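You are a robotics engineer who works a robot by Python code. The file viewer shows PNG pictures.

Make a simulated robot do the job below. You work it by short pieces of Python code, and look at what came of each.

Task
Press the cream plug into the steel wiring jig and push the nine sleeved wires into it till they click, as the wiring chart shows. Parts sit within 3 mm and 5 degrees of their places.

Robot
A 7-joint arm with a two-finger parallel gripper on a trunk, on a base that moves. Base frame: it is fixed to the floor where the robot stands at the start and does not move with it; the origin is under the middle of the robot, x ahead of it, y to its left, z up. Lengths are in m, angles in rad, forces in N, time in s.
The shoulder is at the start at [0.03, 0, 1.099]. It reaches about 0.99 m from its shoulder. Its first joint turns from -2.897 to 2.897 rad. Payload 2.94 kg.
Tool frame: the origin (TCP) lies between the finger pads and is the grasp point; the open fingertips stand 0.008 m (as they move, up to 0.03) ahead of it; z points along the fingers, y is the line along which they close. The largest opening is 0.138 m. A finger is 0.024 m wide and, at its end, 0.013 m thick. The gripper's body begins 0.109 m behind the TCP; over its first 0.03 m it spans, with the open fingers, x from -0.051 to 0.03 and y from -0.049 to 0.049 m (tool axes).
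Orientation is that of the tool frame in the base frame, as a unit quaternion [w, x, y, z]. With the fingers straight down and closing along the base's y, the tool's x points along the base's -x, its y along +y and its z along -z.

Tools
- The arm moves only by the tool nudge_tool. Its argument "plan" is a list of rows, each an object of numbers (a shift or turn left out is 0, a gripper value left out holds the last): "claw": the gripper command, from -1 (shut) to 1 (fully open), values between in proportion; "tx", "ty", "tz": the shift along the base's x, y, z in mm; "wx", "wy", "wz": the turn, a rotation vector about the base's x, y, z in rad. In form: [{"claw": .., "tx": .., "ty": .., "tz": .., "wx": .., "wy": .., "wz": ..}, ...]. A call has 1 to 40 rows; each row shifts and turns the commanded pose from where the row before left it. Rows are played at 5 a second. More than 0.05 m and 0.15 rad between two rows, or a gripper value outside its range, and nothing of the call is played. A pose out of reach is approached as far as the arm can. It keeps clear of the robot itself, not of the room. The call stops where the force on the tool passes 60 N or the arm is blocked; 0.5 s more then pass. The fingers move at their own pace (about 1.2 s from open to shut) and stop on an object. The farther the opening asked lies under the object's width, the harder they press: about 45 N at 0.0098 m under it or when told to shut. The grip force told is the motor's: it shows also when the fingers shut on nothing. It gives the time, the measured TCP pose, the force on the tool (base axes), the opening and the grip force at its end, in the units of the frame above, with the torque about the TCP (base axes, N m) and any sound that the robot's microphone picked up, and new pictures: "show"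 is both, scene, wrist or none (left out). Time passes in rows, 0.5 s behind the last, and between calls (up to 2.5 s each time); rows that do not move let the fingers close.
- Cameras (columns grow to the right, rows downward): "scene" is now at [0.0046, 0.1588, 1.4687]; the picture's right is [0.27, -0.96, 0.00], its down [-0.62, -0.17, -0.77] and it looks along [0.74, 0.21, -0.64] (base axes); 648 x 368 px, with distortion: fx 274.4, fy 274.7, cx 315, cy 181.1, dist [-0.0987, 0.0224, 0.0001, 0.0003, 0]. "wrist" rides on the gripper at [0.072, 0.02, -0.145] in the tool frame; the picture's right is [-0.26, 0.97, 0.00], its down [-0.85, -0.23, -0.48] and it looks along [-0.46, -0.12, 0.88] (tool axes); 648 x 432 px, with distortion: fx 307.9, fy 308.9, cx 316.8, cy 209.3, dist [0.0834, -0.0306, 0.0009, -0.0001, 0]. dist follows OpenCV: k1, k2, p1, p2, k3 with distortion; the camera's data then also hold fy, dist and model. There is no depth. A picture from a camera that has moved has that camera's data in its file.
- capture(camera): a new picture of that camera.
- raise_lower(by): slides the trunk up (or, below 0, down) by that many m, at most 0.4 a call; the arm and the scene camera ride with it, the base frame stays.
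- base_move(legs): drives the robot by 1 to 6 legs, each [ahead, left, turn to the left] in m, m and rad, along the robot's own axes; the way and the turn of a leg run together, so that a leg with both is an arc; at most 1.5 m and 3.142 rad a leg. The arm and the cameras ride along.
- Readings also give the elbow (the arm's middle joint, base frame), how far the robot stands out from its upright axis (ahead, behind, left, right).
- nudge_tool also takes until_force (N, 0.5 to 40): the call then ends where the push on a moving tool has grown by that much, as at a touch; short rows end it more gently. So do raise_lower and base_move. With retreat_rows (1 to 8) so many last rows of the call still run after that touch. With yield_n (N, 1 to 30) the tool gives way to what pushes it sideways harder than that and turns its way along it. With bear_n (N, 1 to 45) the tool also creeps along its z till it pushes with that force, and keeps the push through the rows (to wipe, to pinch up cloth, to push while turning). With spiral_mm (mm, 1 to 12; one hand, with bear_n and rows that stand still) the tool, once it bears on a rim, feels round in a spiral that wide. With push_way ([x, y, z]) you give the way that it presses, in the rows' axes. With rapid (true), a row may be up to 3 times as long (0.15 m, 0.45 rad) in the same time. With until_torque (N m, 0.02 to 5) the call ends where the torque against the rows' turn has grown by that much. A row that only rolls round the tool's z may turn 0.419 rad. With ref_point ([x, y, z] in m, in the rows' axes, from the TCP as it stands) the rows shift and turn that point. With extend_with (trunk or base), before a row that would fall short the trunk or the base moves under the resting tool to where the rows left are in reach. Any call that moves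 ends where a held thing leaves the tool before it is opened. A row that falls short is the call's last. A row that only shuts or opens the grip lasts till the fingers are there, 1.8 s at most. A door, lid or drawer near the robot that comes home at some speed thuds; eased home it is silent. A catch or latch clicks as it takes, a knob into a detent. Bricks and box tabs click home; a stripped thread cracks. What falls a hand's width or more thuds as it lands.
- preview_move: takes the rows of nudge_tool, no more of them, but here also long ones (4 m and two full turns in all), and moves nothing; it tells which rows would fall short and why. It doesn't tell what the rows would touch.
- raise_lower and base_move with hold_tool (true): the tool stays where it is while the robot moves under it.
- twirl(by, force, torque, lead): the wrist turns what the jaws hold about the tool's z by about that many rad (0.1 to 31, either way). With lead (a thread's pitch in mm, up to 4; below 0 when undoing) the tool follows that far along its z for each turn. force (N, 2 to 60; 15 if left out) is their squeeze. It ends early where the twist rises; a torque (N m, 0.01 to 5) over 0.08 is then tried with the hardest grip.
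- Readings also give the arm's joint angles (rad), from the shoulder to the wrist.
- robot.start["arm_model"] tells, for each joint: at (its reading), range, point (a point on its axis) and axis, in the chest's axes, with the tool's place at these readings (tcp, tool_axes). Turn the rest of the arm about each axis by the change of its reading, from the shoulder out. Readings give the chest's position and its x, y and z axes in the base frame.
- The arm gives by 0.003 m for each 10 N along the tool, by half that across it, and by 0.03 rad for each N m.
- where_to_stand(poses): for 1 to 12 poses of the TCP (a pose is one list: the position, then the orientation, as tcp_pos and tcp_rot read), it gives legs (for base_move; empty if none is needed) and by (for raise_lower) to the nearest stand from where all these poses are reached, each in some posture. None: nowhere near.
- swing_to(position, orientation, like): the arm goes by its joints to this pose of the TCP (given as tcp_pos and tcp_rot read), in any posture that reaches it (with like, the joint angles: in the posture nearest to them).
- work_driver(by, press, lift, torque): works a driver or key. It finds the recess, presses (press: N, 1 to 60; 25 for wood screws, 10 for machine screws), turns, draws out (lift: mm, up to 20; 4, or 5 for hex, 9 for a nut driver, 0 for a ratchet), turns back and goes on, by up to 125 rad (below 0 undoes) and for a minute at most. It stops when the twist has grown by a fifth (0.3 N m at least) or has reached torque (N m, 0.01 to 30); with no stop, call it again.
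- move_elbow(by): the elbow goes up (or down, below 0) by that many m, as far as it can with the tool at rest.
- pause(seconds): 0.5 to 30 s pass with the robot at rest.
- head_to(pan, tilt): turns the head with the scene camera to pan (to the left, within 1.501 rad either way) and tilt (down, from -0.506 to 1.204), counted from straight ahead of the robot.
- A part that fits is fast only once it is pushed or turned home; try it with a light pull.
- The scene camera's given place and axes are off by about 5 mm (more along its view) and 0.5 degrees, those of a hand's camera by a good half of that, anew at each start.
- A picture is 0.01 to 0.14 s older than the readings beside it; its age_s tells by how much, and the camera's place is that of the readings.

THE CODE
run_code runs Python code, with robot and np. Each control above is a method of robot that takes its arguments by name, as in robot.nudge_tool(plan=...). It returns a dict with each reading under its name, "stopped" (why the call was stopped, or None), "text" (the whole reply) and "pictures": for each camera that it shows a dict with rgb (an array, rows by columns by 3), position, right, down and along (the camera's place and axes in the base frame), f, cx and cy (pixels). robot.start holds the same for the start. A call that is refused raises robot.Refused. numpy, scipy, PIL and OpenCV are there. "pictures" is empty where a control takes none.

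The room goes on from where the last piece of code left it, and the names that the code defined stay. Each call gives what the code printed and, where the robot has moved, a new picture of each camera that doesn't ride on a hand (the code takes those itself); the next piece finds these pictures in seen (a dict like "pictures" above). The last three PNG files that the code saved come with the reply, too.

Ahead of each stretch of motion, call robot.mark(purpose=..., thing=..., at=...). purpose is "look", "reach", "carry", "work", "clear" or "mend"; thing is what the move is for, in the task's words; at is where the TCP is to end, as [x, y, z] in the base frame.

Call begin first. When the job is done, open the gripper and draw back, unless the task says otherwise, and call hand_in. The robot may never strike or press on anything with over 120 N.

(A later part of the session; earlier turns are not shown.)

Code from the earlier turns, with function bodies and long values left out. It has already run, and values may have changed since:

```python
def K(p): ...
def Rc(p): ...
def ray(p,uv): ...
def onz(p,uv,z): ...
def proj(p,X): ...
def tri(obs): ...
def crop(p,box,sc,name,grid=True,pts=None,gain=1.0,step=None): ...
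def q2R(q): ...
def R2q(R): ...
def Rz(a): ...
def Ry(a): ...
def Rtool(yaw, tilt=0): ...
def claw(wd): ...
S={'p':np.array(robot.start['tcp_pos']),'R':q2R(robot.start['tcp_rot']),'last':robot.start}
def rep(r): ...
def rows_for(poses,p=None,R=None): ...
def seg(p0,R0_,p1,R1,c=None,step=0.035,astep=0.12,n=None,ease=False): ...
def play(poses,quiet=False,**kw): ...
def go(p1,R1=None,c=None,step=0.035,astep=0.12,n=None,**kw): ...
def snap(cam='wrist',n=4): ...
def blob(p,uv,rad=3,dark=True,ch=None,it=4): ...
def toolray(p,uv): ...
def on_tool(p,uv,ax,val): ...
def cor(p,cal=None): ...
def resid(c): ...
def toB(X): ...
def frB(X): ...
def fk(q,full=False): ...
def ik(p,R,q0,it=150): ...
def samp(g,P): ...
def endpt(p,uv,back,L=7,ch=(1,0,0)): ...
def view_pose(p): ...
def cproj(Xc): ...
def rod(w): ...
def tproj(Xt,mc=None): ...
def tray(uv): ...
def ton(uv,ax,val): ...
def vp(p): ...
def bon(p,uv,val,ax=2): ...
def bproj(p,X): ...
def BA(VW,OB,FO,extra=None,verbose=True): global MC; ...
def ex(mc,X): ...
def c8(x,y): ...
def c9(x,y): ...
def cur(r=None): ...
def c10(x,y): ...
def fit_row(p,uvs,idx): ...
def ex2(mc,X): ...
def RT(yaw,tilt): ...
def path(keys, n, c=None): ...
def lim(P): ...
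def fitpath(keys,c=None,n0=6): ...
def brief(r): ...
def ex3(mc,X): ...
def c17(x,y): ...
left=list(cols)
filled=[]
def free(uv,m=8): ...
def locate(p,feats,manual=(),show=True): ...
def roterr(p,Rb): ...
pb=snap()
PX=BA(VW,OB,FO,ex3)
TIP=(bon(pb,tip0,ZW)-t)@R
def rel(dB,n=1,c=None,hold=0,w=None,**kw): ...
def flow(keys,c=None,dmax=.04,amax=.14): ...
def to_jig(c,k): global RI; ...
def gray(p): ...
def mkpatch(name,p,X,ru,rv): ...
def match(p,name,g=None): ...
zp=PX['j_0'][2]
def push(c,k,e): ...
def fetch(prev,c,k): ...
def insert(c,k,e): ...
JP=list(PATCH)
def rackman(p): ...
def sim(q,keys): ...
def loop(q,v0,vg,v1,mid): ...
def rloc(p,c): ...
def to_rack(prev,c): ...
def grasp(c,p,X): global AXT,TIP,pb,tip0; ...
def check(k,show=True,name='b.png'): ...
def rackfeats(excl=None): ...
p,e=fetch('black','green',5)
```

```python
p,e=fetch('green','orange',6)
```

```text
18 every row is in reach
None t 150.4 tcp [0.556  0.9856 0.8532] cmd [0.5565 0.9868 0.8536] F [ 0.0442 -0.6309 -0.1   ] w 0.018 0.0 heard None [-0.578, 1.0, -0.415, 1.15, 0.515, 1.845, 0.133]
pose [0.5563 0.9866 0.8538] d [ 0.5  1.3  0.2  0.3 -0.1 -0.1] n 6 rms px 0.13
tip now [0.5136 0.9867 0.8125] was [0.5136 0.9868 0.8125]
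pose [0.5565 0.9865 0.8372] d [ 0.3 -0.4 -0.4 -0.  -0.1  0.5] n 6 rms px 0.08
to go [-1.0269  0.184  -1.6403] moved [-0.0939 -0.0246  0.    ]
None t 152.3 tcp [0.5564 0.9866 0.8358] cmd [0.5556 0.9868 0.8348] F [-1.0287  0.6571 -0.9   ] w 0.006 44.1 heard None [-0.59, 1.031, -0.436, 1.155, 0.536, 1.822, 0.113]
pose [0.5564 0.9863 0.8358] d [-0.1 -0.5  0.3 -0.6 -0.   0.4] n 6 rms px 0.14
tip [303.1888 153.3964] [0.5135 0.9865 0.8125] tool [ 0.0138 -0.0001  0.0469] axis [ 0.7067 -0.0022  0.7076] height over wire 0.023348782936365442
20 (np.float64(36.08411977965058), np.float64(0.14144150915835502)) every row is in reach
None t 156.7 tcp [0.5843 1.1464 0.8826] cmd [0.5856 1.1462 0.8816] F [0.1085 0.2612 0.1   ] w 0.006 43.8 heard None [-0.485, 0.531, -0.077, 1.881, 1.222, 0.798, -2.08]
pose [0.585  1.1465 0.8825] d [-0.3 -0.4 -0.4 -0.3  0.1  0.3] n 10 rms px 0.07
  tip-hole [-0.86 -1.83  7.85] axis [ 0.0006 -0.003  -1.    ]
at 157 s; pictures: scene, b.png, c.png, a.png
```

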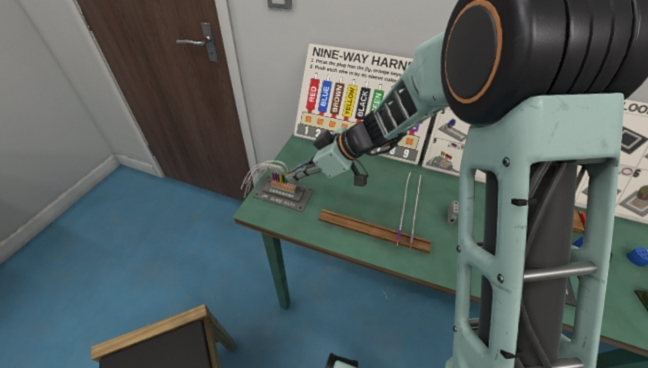

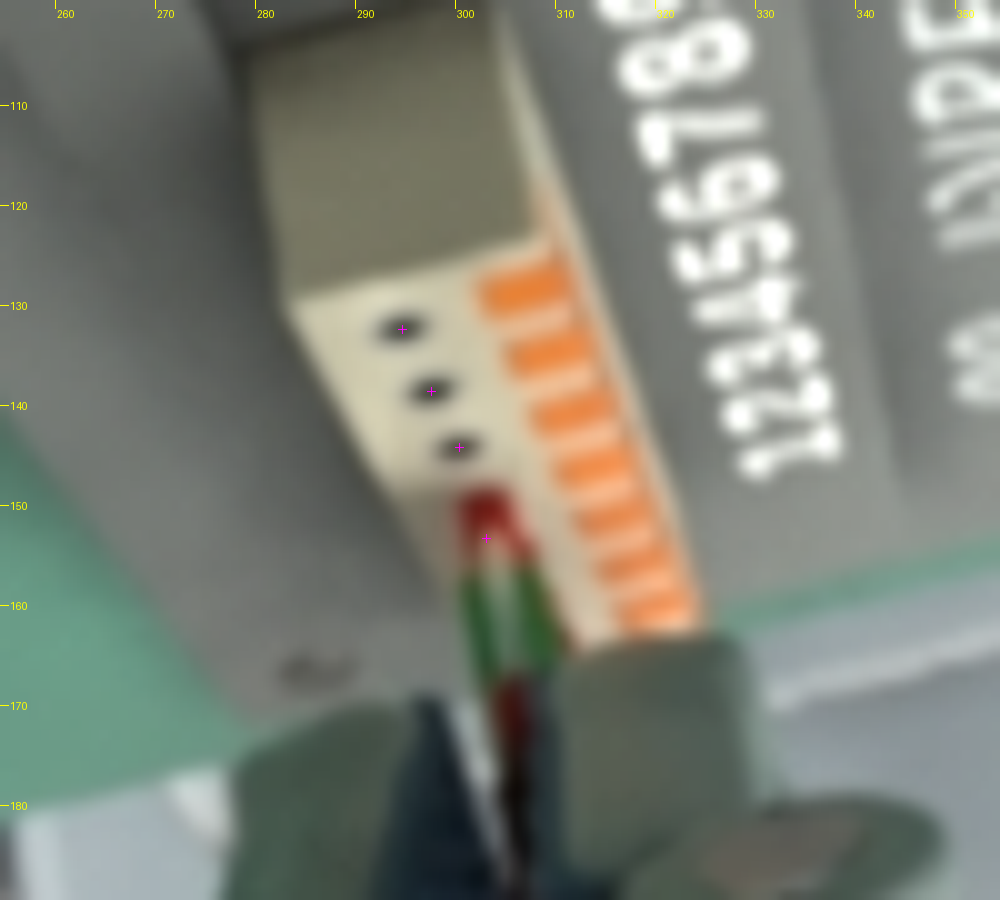

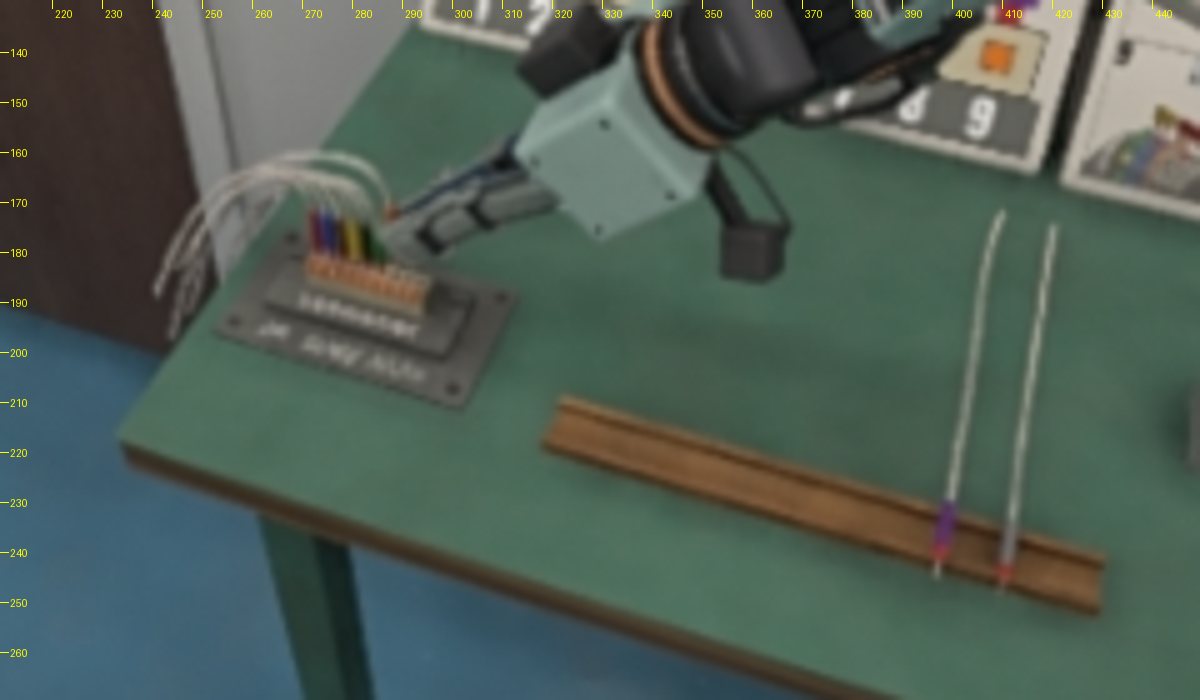

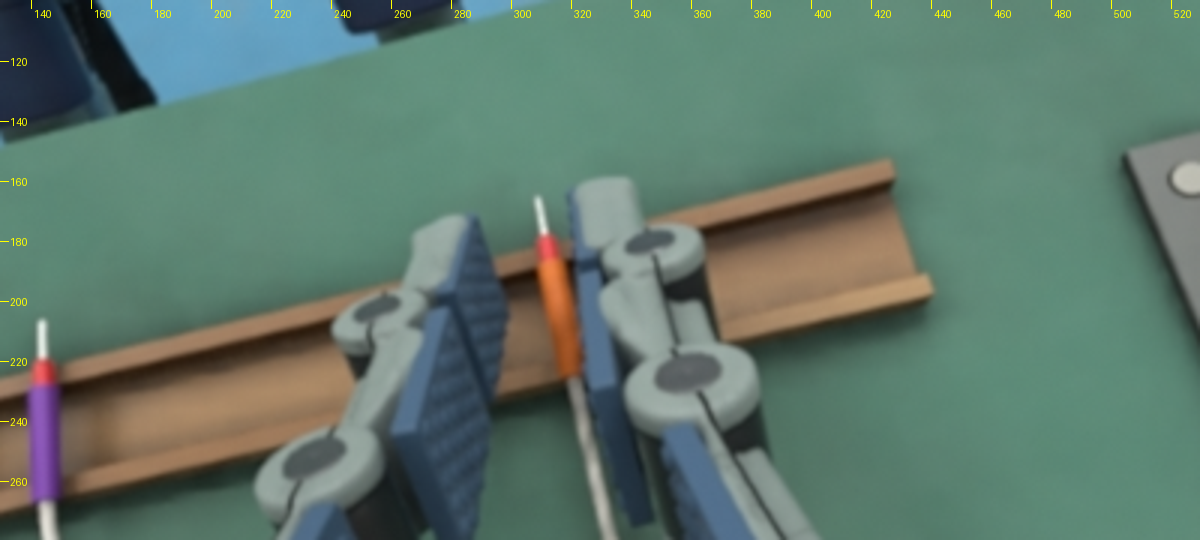

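```python
insert('orange',6,e*[.7,1,1])
```

```text
pose [0.5859 1.1484 0.8779] d [-0.3 -0.8 -0.4 -0.5 -0.   0.3] n 10 rms px 0.07
  tip-hole [0.04 0.09 3.22] axis [ 0.0008 -0.0026 -1.    ]
None t 159.5 tcp [0.587  1.147  0.8711] cmd [0.5859 1.1478 0.8696] F [-0.8458  2.5719  2.6   ] w 0.006 43.7 heard None [-0.475, 0.557, -0.065, 1.88, 1.246, 0.789, -2.117]
pose [0.5862 1.1479 0.8716] d [-0.4  0.2  1.1  0.1  0.2 -0. ] n 8 rms px 0.07
  tip-hole [ 0.39 -0.25 -3.  ] axis [ 0.      0.0014 -1.    ]
None t 160.6 tcp [0.586  1.1468 0.8633] cmd [0.5859 1.1478 0.857 ] F [-2.5618 -0.0843 10.1   ] w 0.006 43.4 heard snap [-0.464, 0.576, -0.054, 1.883, 1.271, 0.78, -2.152]
pose [0.5862 1.1476 0.8632] d [ 0.1 -0.4 -0.1  0.   0.3 -0.3] n 5 rms px 0.12
  tip-hole [  0.37  -0.19 -11.19] axis [ 0.0011  0.0103 -0.9999]
None t 162.7 tcp [0.586  1.1473 0.8636] cmd [0.5859 1.1478 0.8642] F [ 0.3577  1.2297 -0.6   ] w 0.006 43.8 heard None [-0.471, 0.569, -0.058, 1.881, 1.253, 0.777, -2.128]
pose [0.5862 1.1479 0.8637] d [ 0.2  0.2 -0.1  0.3  0.6 -0.4] n 5 rms px 0.12
  tip-hole [  0.36  -0.5  -11.04] axis [-0.0006 -0.0038 -1.    ]
rise under pull 0.15202835098304668
at 163 s; pictures: scene, a.png, b.png, c.png
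```

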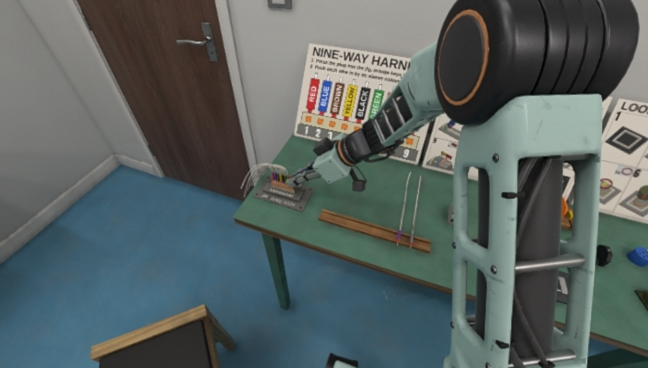

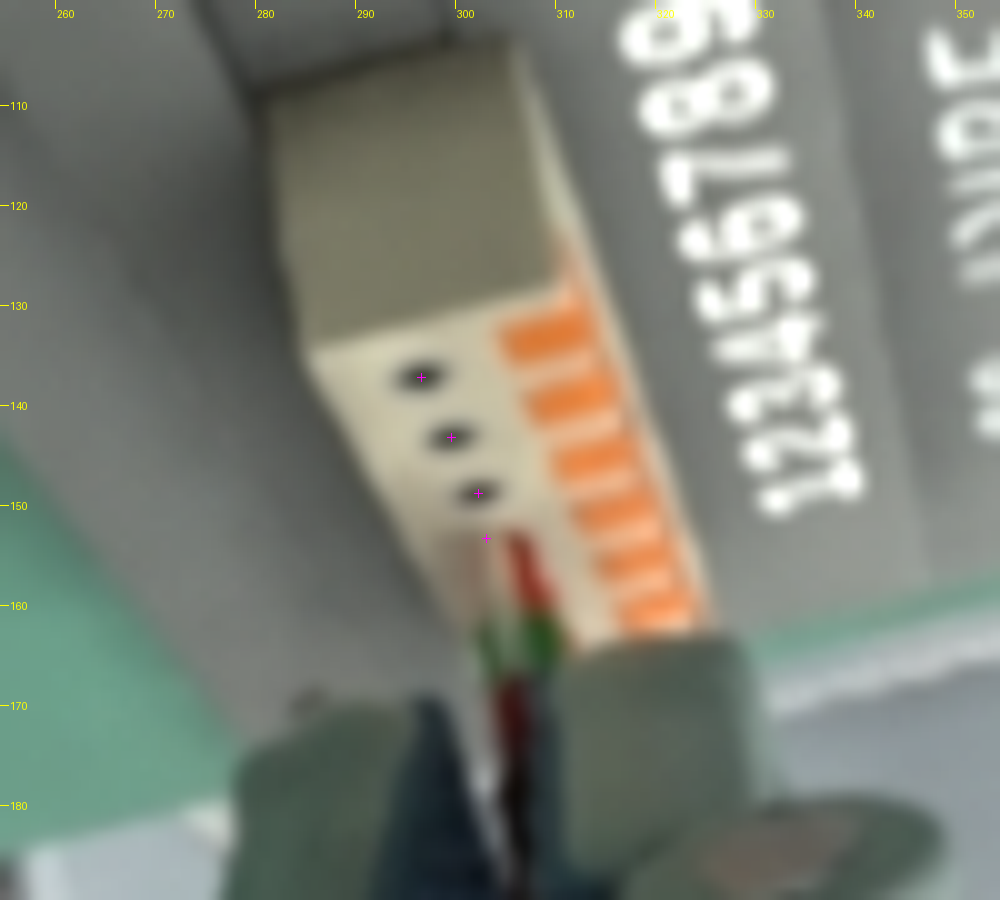

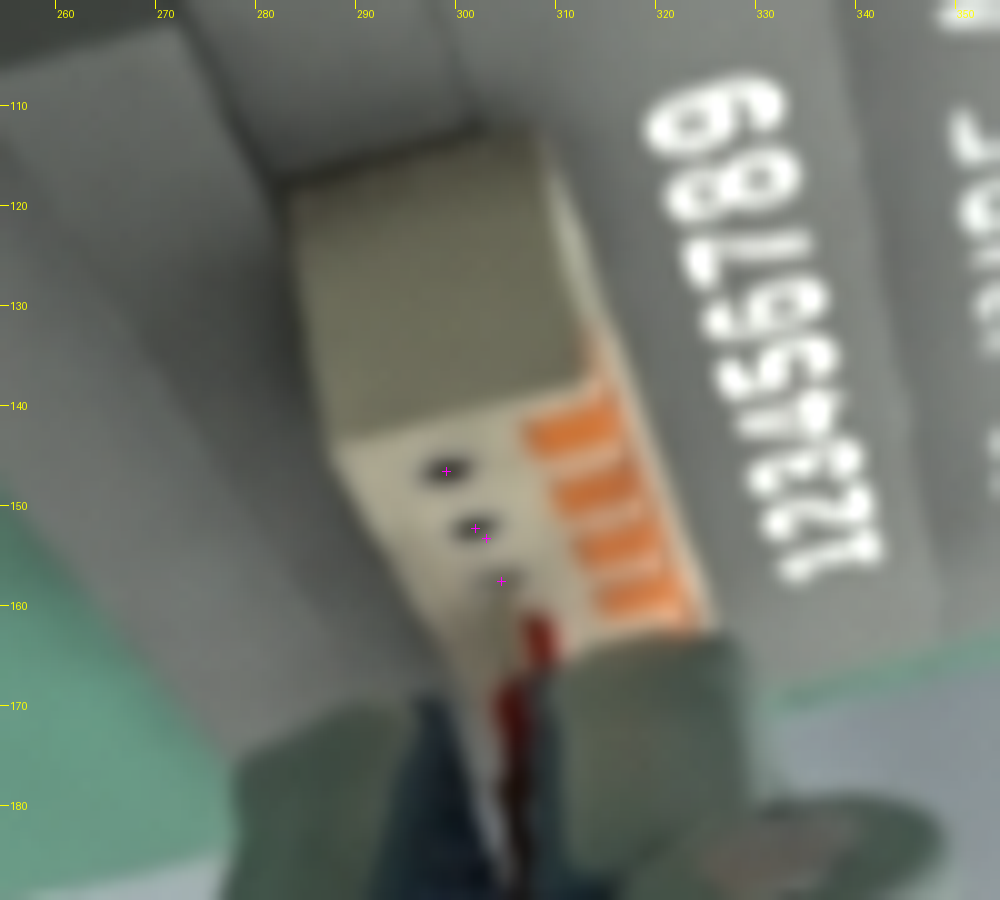

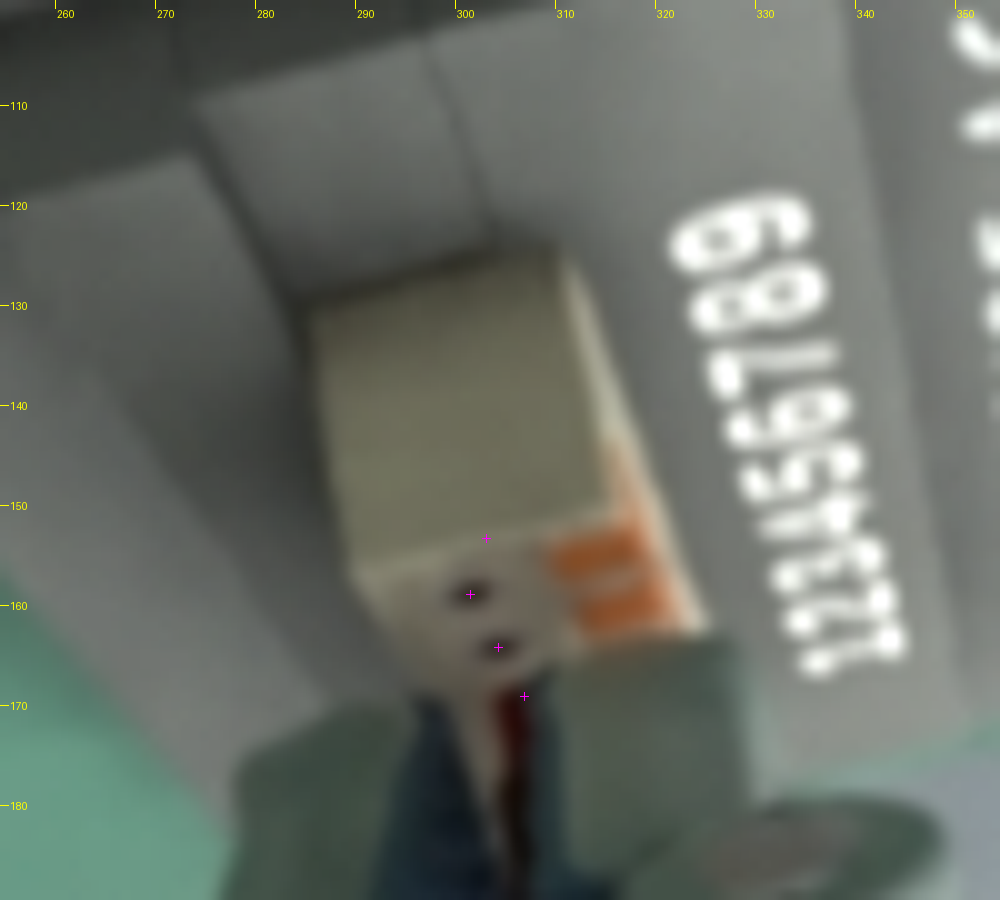

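```python
mkpatch('ps3',p,PX['j_s3'],.006,.006);mkpatch('pb4',p,PX['j_b4'],.004,.005);mkpatch('pt3',p,np.array([.546,1.145,zp]),.008,.009);JP+=['ps3','pb4','pt3']
print(bproj(p,[PX[n] for n in JP[-3:]]))
r=rel([0,0,.0015],hold=2);brief(r);q,e=check(6)
assert e[2]<-.0105
p,e=fetch('orange','grey',7)
```

```text
[[349.2678  27.2133]
 [247.7431  93.3052]
 [347.9308  62.92  ]]
None t 163.4 tcp [0.5861 1.1474 0.8638] cmd [0.5859 1.1478 0.8657] F [-0.3254  2.7003 -5.31  ] w 0.006 44.1 heard None [-0.475, 0.567, -0.059, 1.88, 1.248, 0.775, -2.121]
pose [0.5863 1.1482 0.8638] d [-0.3 -0.5  0.2 -0.2  0.3  0.4] n 8 rms px 0.22
  tip-hole [  0.4   -0.28 -11.  ] axis [-0.0008 -0.0065 -1.    ]
18 every row is in reach
None t 169.2 tcp [0.5574 0.8309 0.8543] cmd [0.5565 0.8314 0.8537] F [-0.1788 -0.6148  0.5   ] w 0.018 0.0 heard None [-0.452, 0.939, -0.572, 1.351, 0.393, 1.784, -0.188]
no features
tip now [0.5144 0.8323 0.8125] was [0.5136 0.8314 0.8126]
Traceback (most recent call last):
  File "code65", line 6, in <module>
    p,e=fetch('orange','grey',7)
        ~~~~~^^^^^^^^^^^^^^^^^^^
  File "code53", line 4, in fetch
    assert np.linalg.norm(X-PX['tip_'+c])<.0012,'wire not where expected'
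           ^^^^^^^^^^^^^^^^^^^^^^^^^^^^^^^^^^^^
AssertionError: wire not where expected
at 169 s; pictures: scene, b.png, a.png
```

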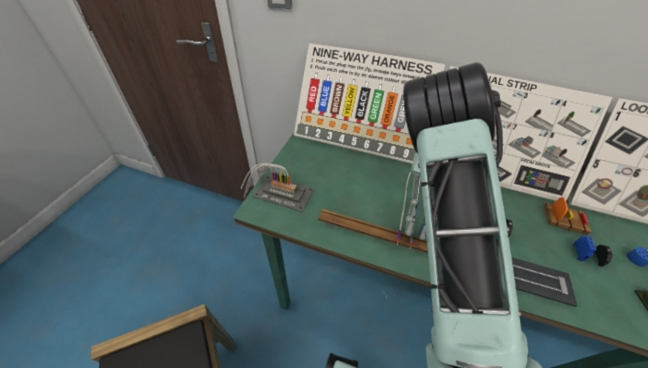

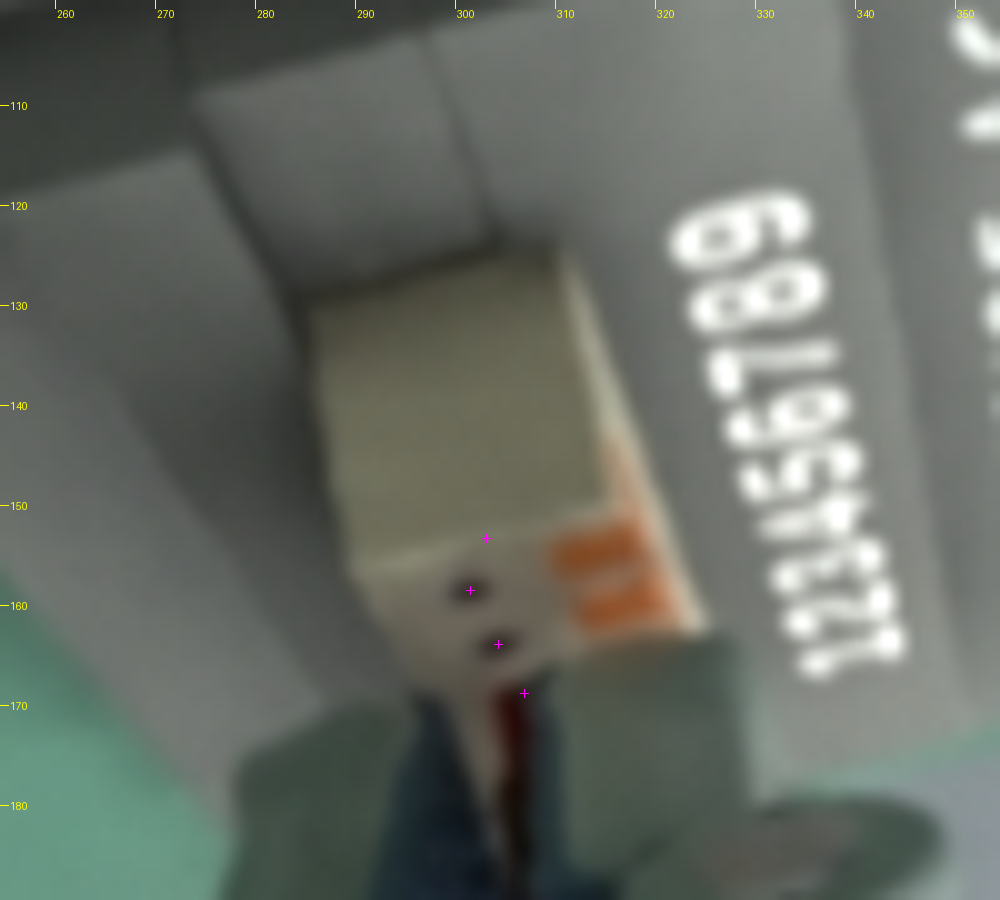

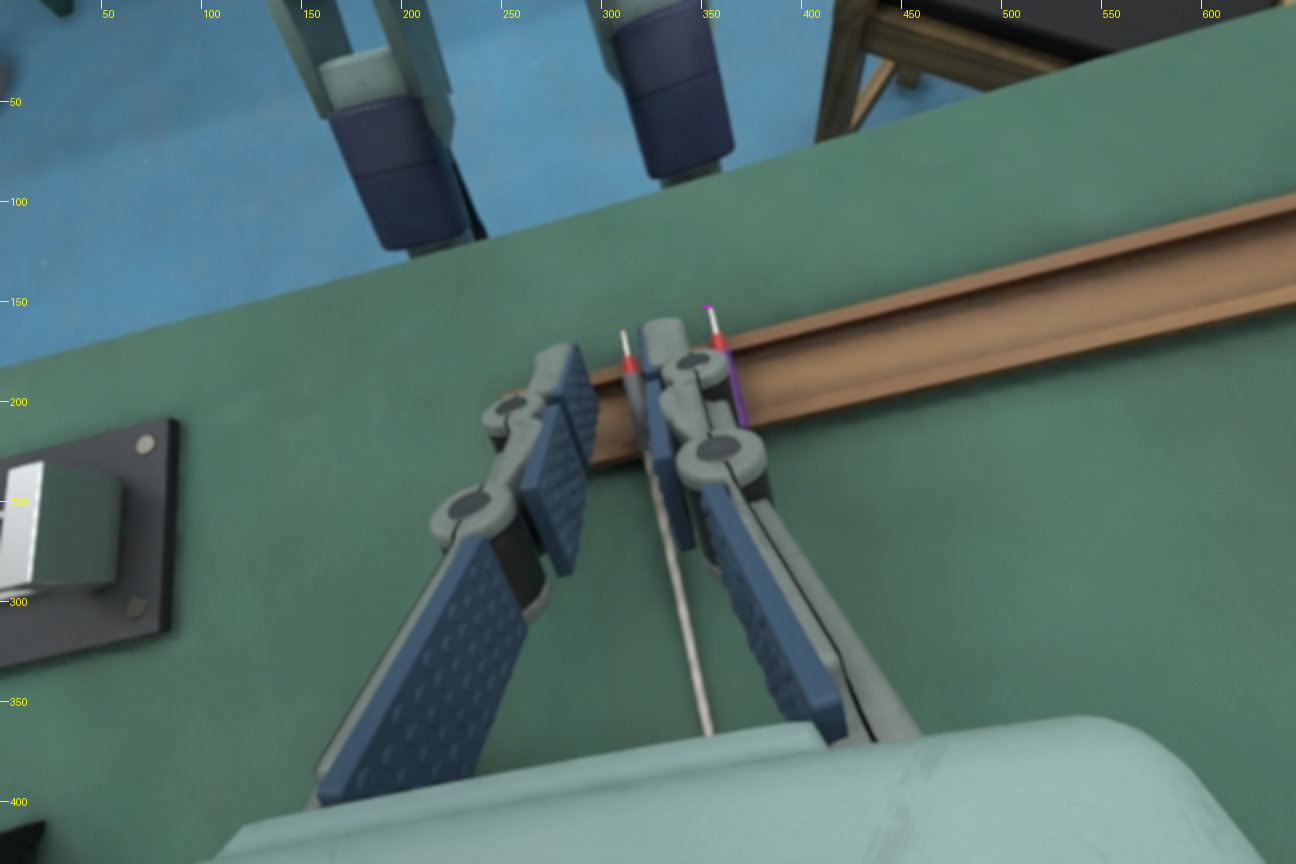

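```python
def rloc(p,c):
    f=['tip_'+k for k in left if k!=c or p['w']>.012]+['s_ts']
    return locate(p,f,rackman(p))
pa=snap();rloc(pa,'grey');print([o[0] for o in pa['ob']])
grasp('grey',pa,PX['tip_grey'])
print(view_pose(pb)[0],[o[0] for o in pb['ob']])
p,e=to_jig('grey',7)
```

```text
pose [0.5567 0.8302 0.8543] d [-0.2 -0.4  0.6 -0.5  0.1 -0.1] n 1 rms px 0.2
['s_ts']
pose [0.5559 0.8309 0.8356] d [-0.5 -0.1 -0.   0.2  0.  -0.2] n 3 rms px 0.12
to go [-0.4261  0.5307 -0.0309] moved [-0.0959  0.0919 -0.0632]
None t 171.2 tcp [0.5562 0.831  0.8358] cmd [0.5555 0.8318 0.8355] F [ 0.0245 -0.0332 -0.01  ] w 0.0063 43.7 heard None [-0.45, 0.963, -0.56, 1.361, 0.4, 1.749, -0.188]
pose [0.5554 0.831  0.8357] d [-0.8 -0.  -0.   0.1  0.1 -0.3] n 2 rms px 0.12
tip [303.3983 155.1935] [0.5138 0.831  0.8125] tool [ 0.013  -0.0001  0.0459] axis [ 0.7054 -0.0018  0.7088] height over wire 0.02316362472313327
[0.5562 0.831  0.8357] ['tip_purple', 's_ts']
20 (np.float64(37.12312448786716), np.float64(0.14129901832755568)) every row is in reach
None t 175.6 tcp [0.5865 1.1361 0.8787] cmd [0.5856 1.1388 0.8804] F [-0.2893  0.9624  0.2   ] w 0.0063 43.0 heard None [-0.548, 0.532, -0.176, 1.892, 1.26, 0.843, -2.117]
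pose [0.5864 1.1375 0.8806] d [-0.   0.5  0.6 -0.3 -0.3  1.2] n 11 rms px 0.12
  tip-hole [ 0.71 -3.41  7.2 ] axis [ 0.0018 -0.0025 -1.    ]
at 176 s; pictures: scene, b.png, a.png, c.png
```

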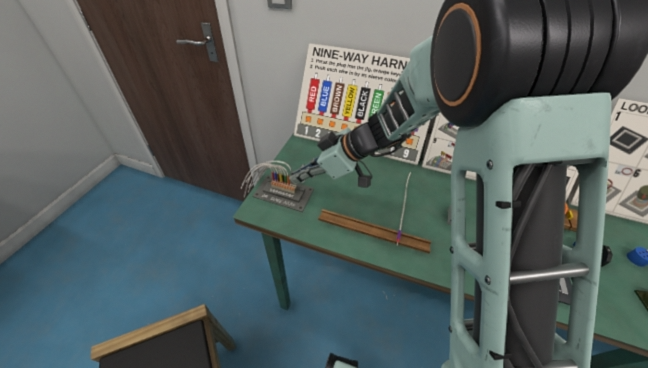

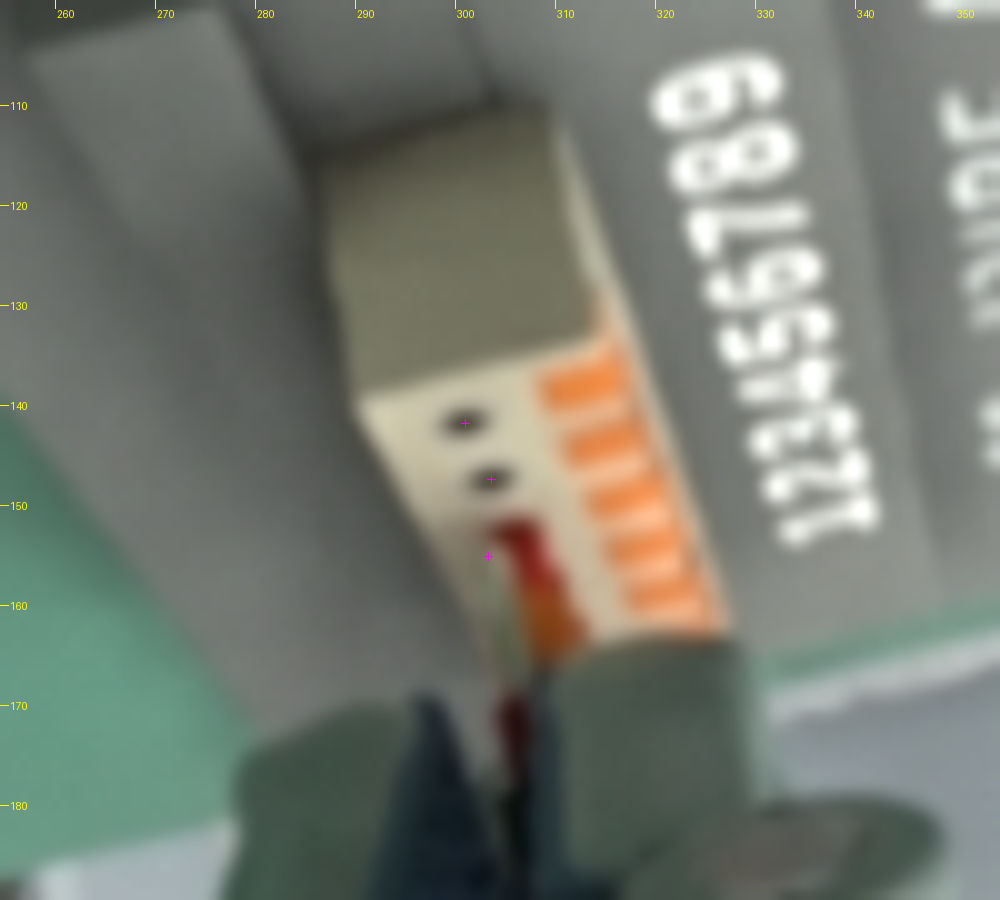

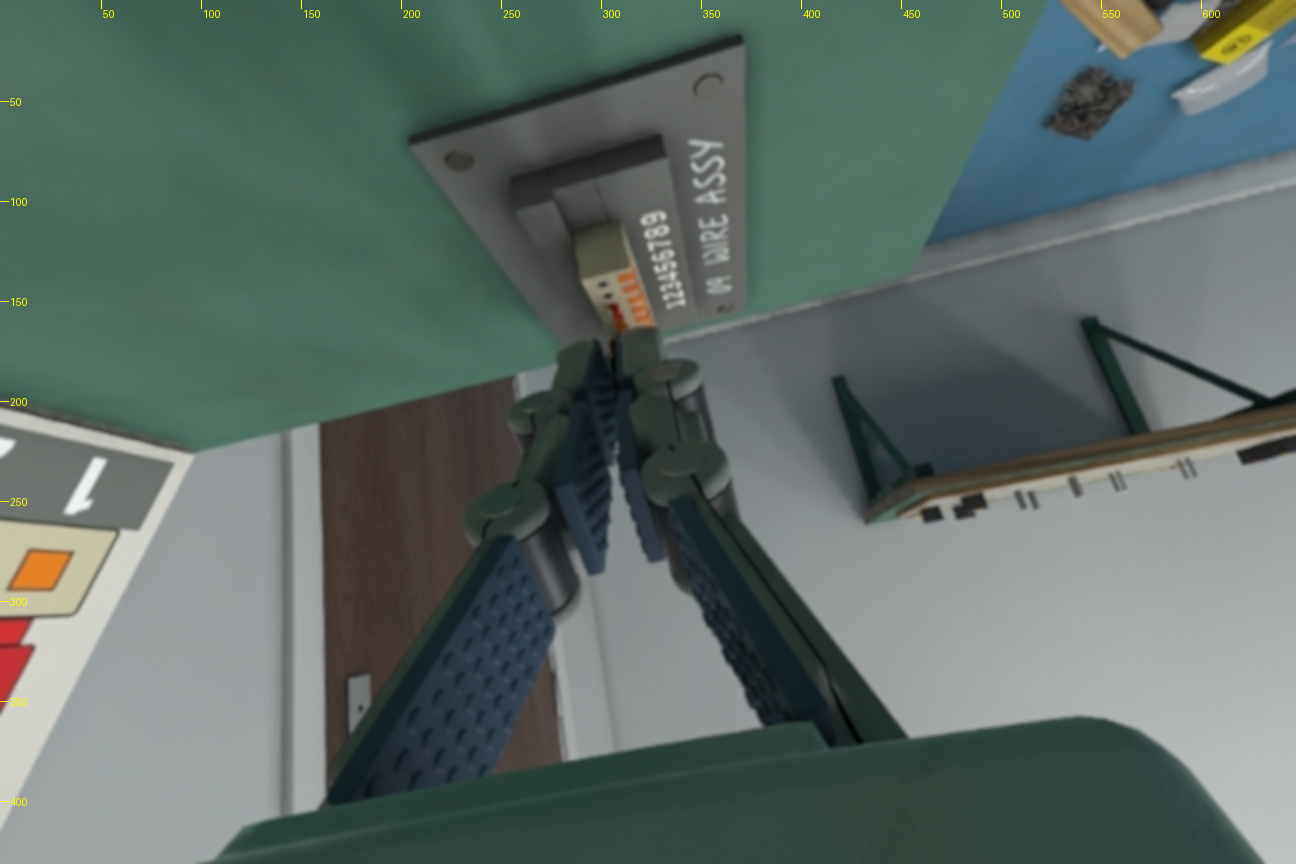

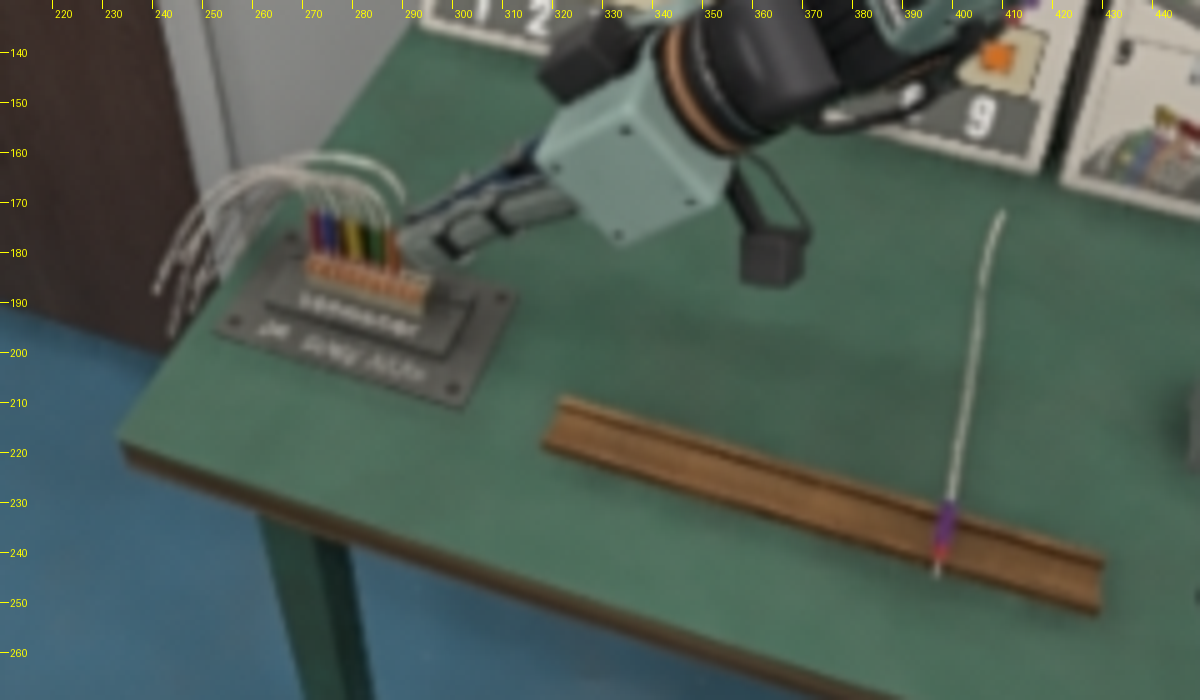

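```python
def push(c,k,e):
    assert np.hypot(e[0],e[1])<.001
    p0=S['p']+frB([-e[0]*.8,-e[1]*.6,0]);dz=e[2]+.004
    r=play([(p0-[0,0,dz*a],S['R']) for a in(.1,.4,.7,1)],quiet=True,until_force=4);brief(r)
    p,e=check(k,name='b.png')
    assert e[2]<-.002,'not in'
    r=rel([0,0,-(.0114+e[2])-.0042],n=4,until_force=16);brief(r);heard=r.get('heard')
    p,e=check(k,name='c.png')
    assert heard,'no click'
    r=rel([0,0,p['pose'][0][2]-toB(S['p'])[2]+.0019],n=2,hold=2);brief(r)
    p,e2=check(k,name='c.png');print('rise under pull',(e2[2]-e[2])*1000)
    filled.append(c)
insert('grey',7,e*[.4,.8,1])
```

```text
pose [0.5864 1.1409 0.8772] d [ 0.1 -0.4  0.7  0.1 -0.   0.7] n 11 rms px 0.08
  tip-hole [ 0.7 -0.   3.8] axis [ 0.0018 -0.0028 -1.    ]
None t 178.2 tcp [0.5851 1.1412 0.8694] cmd [0.5844 1.1411 0.8684] F [-1.5431 -1.5029  2.5   ] w 0.0063 43.3 heard None [-0.543, 0.555, -0.164, 1.89, 1.281, 0.831, -2.14]
pose [0.586  1.1406 0.87  ] d [ 0.3 -0.6  0.1 -0.  -0.1  0.2] n 9 rms px 0.23
  tip-hole [ 0.19 -0.3  -3.41] axis [-0.0003 -0.0023 -1.    ]
None t 180.0 tcp [0.5857 1.1402 0.8636] cmd [0.5844 1.1411 0.8562] F [-0.1748  0.6852  9.1   ] w 0.0063 43.8 heard snap [-0.531, 0.571, -0.152, 1.901, 1.314, 0.824, -2.183]
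pose [0.5858 1.1392 0.8632] d [ 0.5 -1.1  0.4 -1.2 -0.6  1.3] n 6 rms px 0.85
  tip-hole [  0.35  -1.32 -10.01] axis [ 0.005   0.0081 -1.    ]
None t 181.5 tcp [0.5862 1.1394 0.8643] cmd [0.5844 1.1411 0.8651] F [ 1.3144 -1.2964 -4.78  ] w 0.0063 43.6 heard None [-0.545, 0.562, -0.159, 1.894, 1.283, 0.815, -2.143]
pose [0.5861 1.1396 0.8642] d [ 0.4 -1.   0.3 -1.1 -0.5  1.1] n 6 rms px 0.75
  tip-hole [ 0.38 -1.82 -9.5 ] axis [ 0.0001 -0.0146 -0.9999]
rise under pull 0.511695060432027
at 182 s; pictures: scene, a.png, b.png, c.png
```

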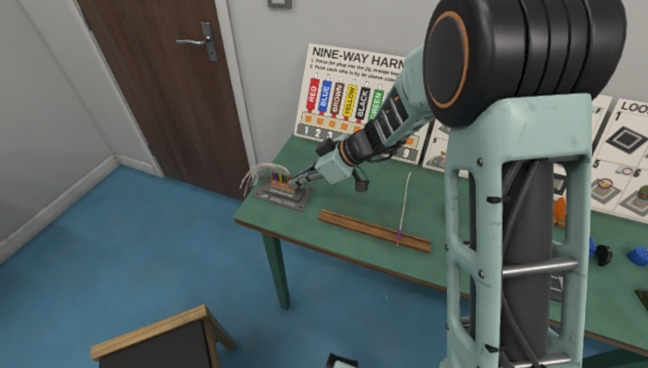

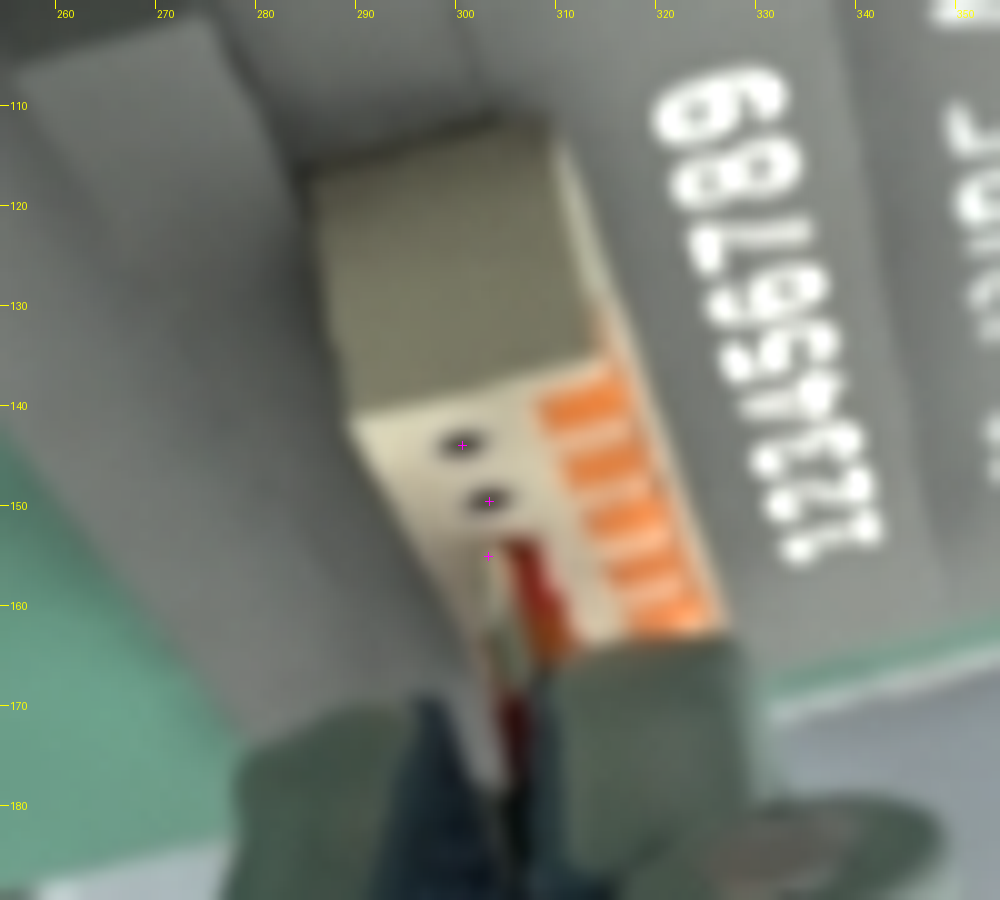

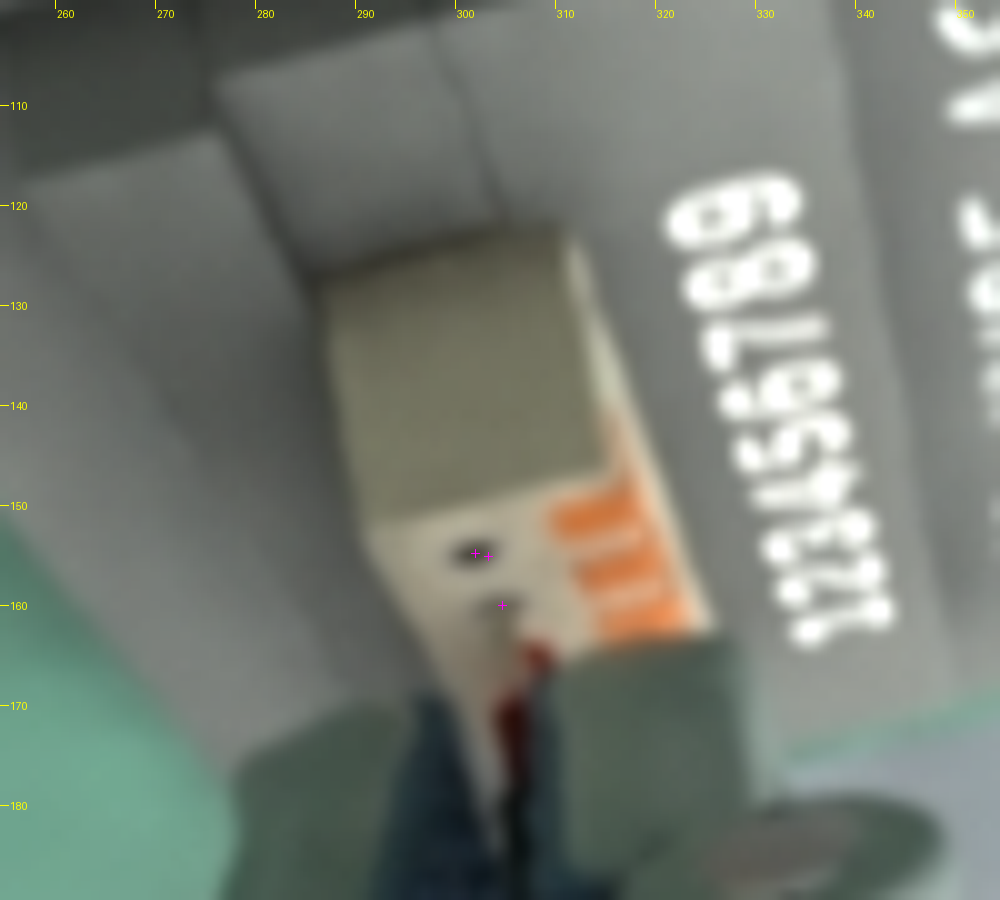

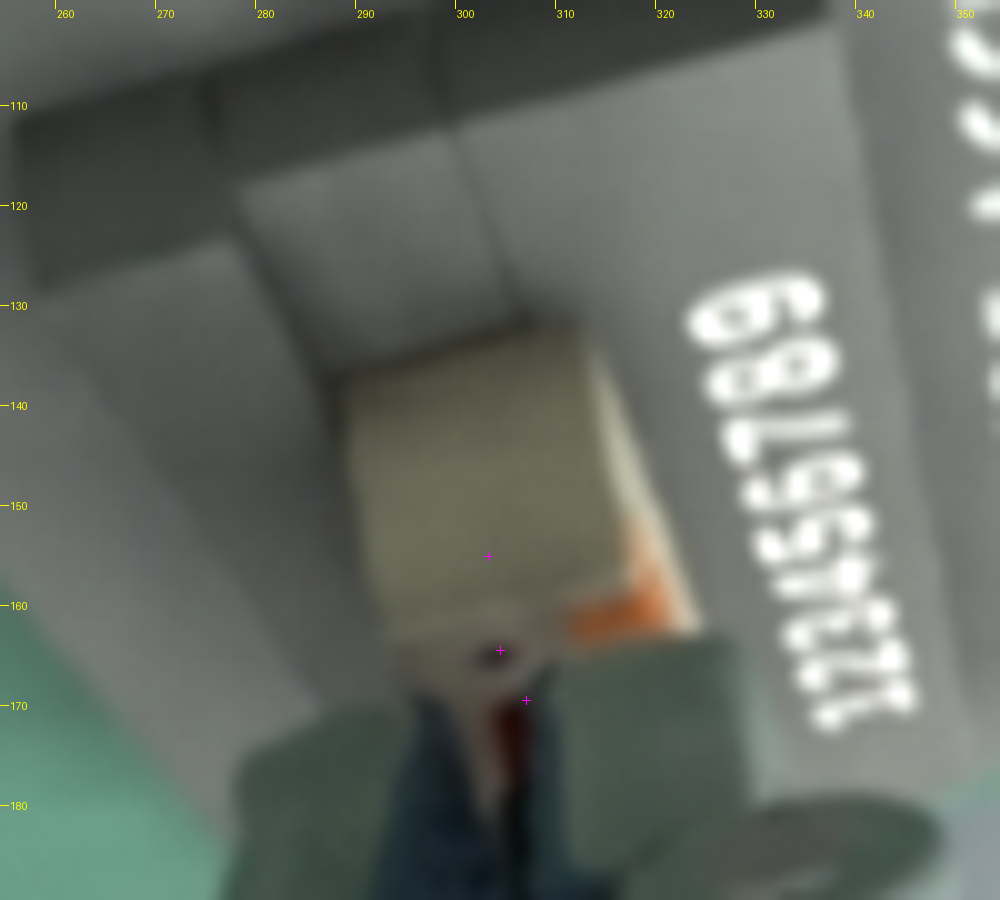

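```python
q,e=check(7)
for n,uv,s in q['ob']: print(n,bproj(q,PX[n])[0]-uv)
JP.remove('pb4')
q,e=check(7)
man=q['ob']+[('h8',blob(q,bproj(q,PX['h8'])[0],2.5),.2)]
t,R=locate(q,[],man);print((t+R@TIP-PX['h7'])*1000)
for n,uv,s in q['ob']: print(n,uv,bproj(q,PX[n])[0]-uv)
crop(q,(285,145,330,190),22,'b.png',gain=2.2,pts=bproj(q,[PX['h7'],PX['h8']]))
sc=snap('scene',8);crop(sc,(230,150,320,215),13,'c.png',gain=1.3)
```

```text
pose [0.5861 1.1396 0.8642] d [ 0.4 -1.   0.3 -1.1 -0.5  1.1] n 6 rms px 0.81
  tip-hole [ 0.38 -1.81 -9.5 ] axis [ 0.0001 -0.0146 -0.9999]
pt1 [ 0.0451 -0.2435]
pt2 [ 0.0482 -0.2009]
pn2 [ 0.4262 -0.1816]
ps3 [0.0484 0.1963]
pb4 [-2.5583  0.9541]
pt3 [-0.028  -0.0989]
pose [0.5859 1.1406 0.8634] d [ 0.3 -0.  -0.5 -0.1 -0.3  0.3] n 5 rms px 0.09
  tip-hole [  0.22  -0.78 -10.27] axis [-0.0002 -0.0136 -0.9999]
pose [0.5859 1.1408 0.8633] d [ 0.2  0.2 -0.6  0.  -0.2  0.3] n 6 rms px 0.09
[  0.1887  -0.586  -10.4195]
pt1 [361.0051 140.2619] [ 0.0188 -0.0119]
pt2 [359.0708 117.264 ] [-0.0258 -0.0429]
pn2 [331.9941 136.8073] [0.1678 0.1478]
ps3 [359.9545  67.3623] [-0.0907  0.0368]
pt3 [357.5294  97.7405] [-0.1348 -0.0412]
h8 [304.0032 165.2584] [ 0.0757 -0.1287]
at 182 s; pictures: b.png, c.png
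```

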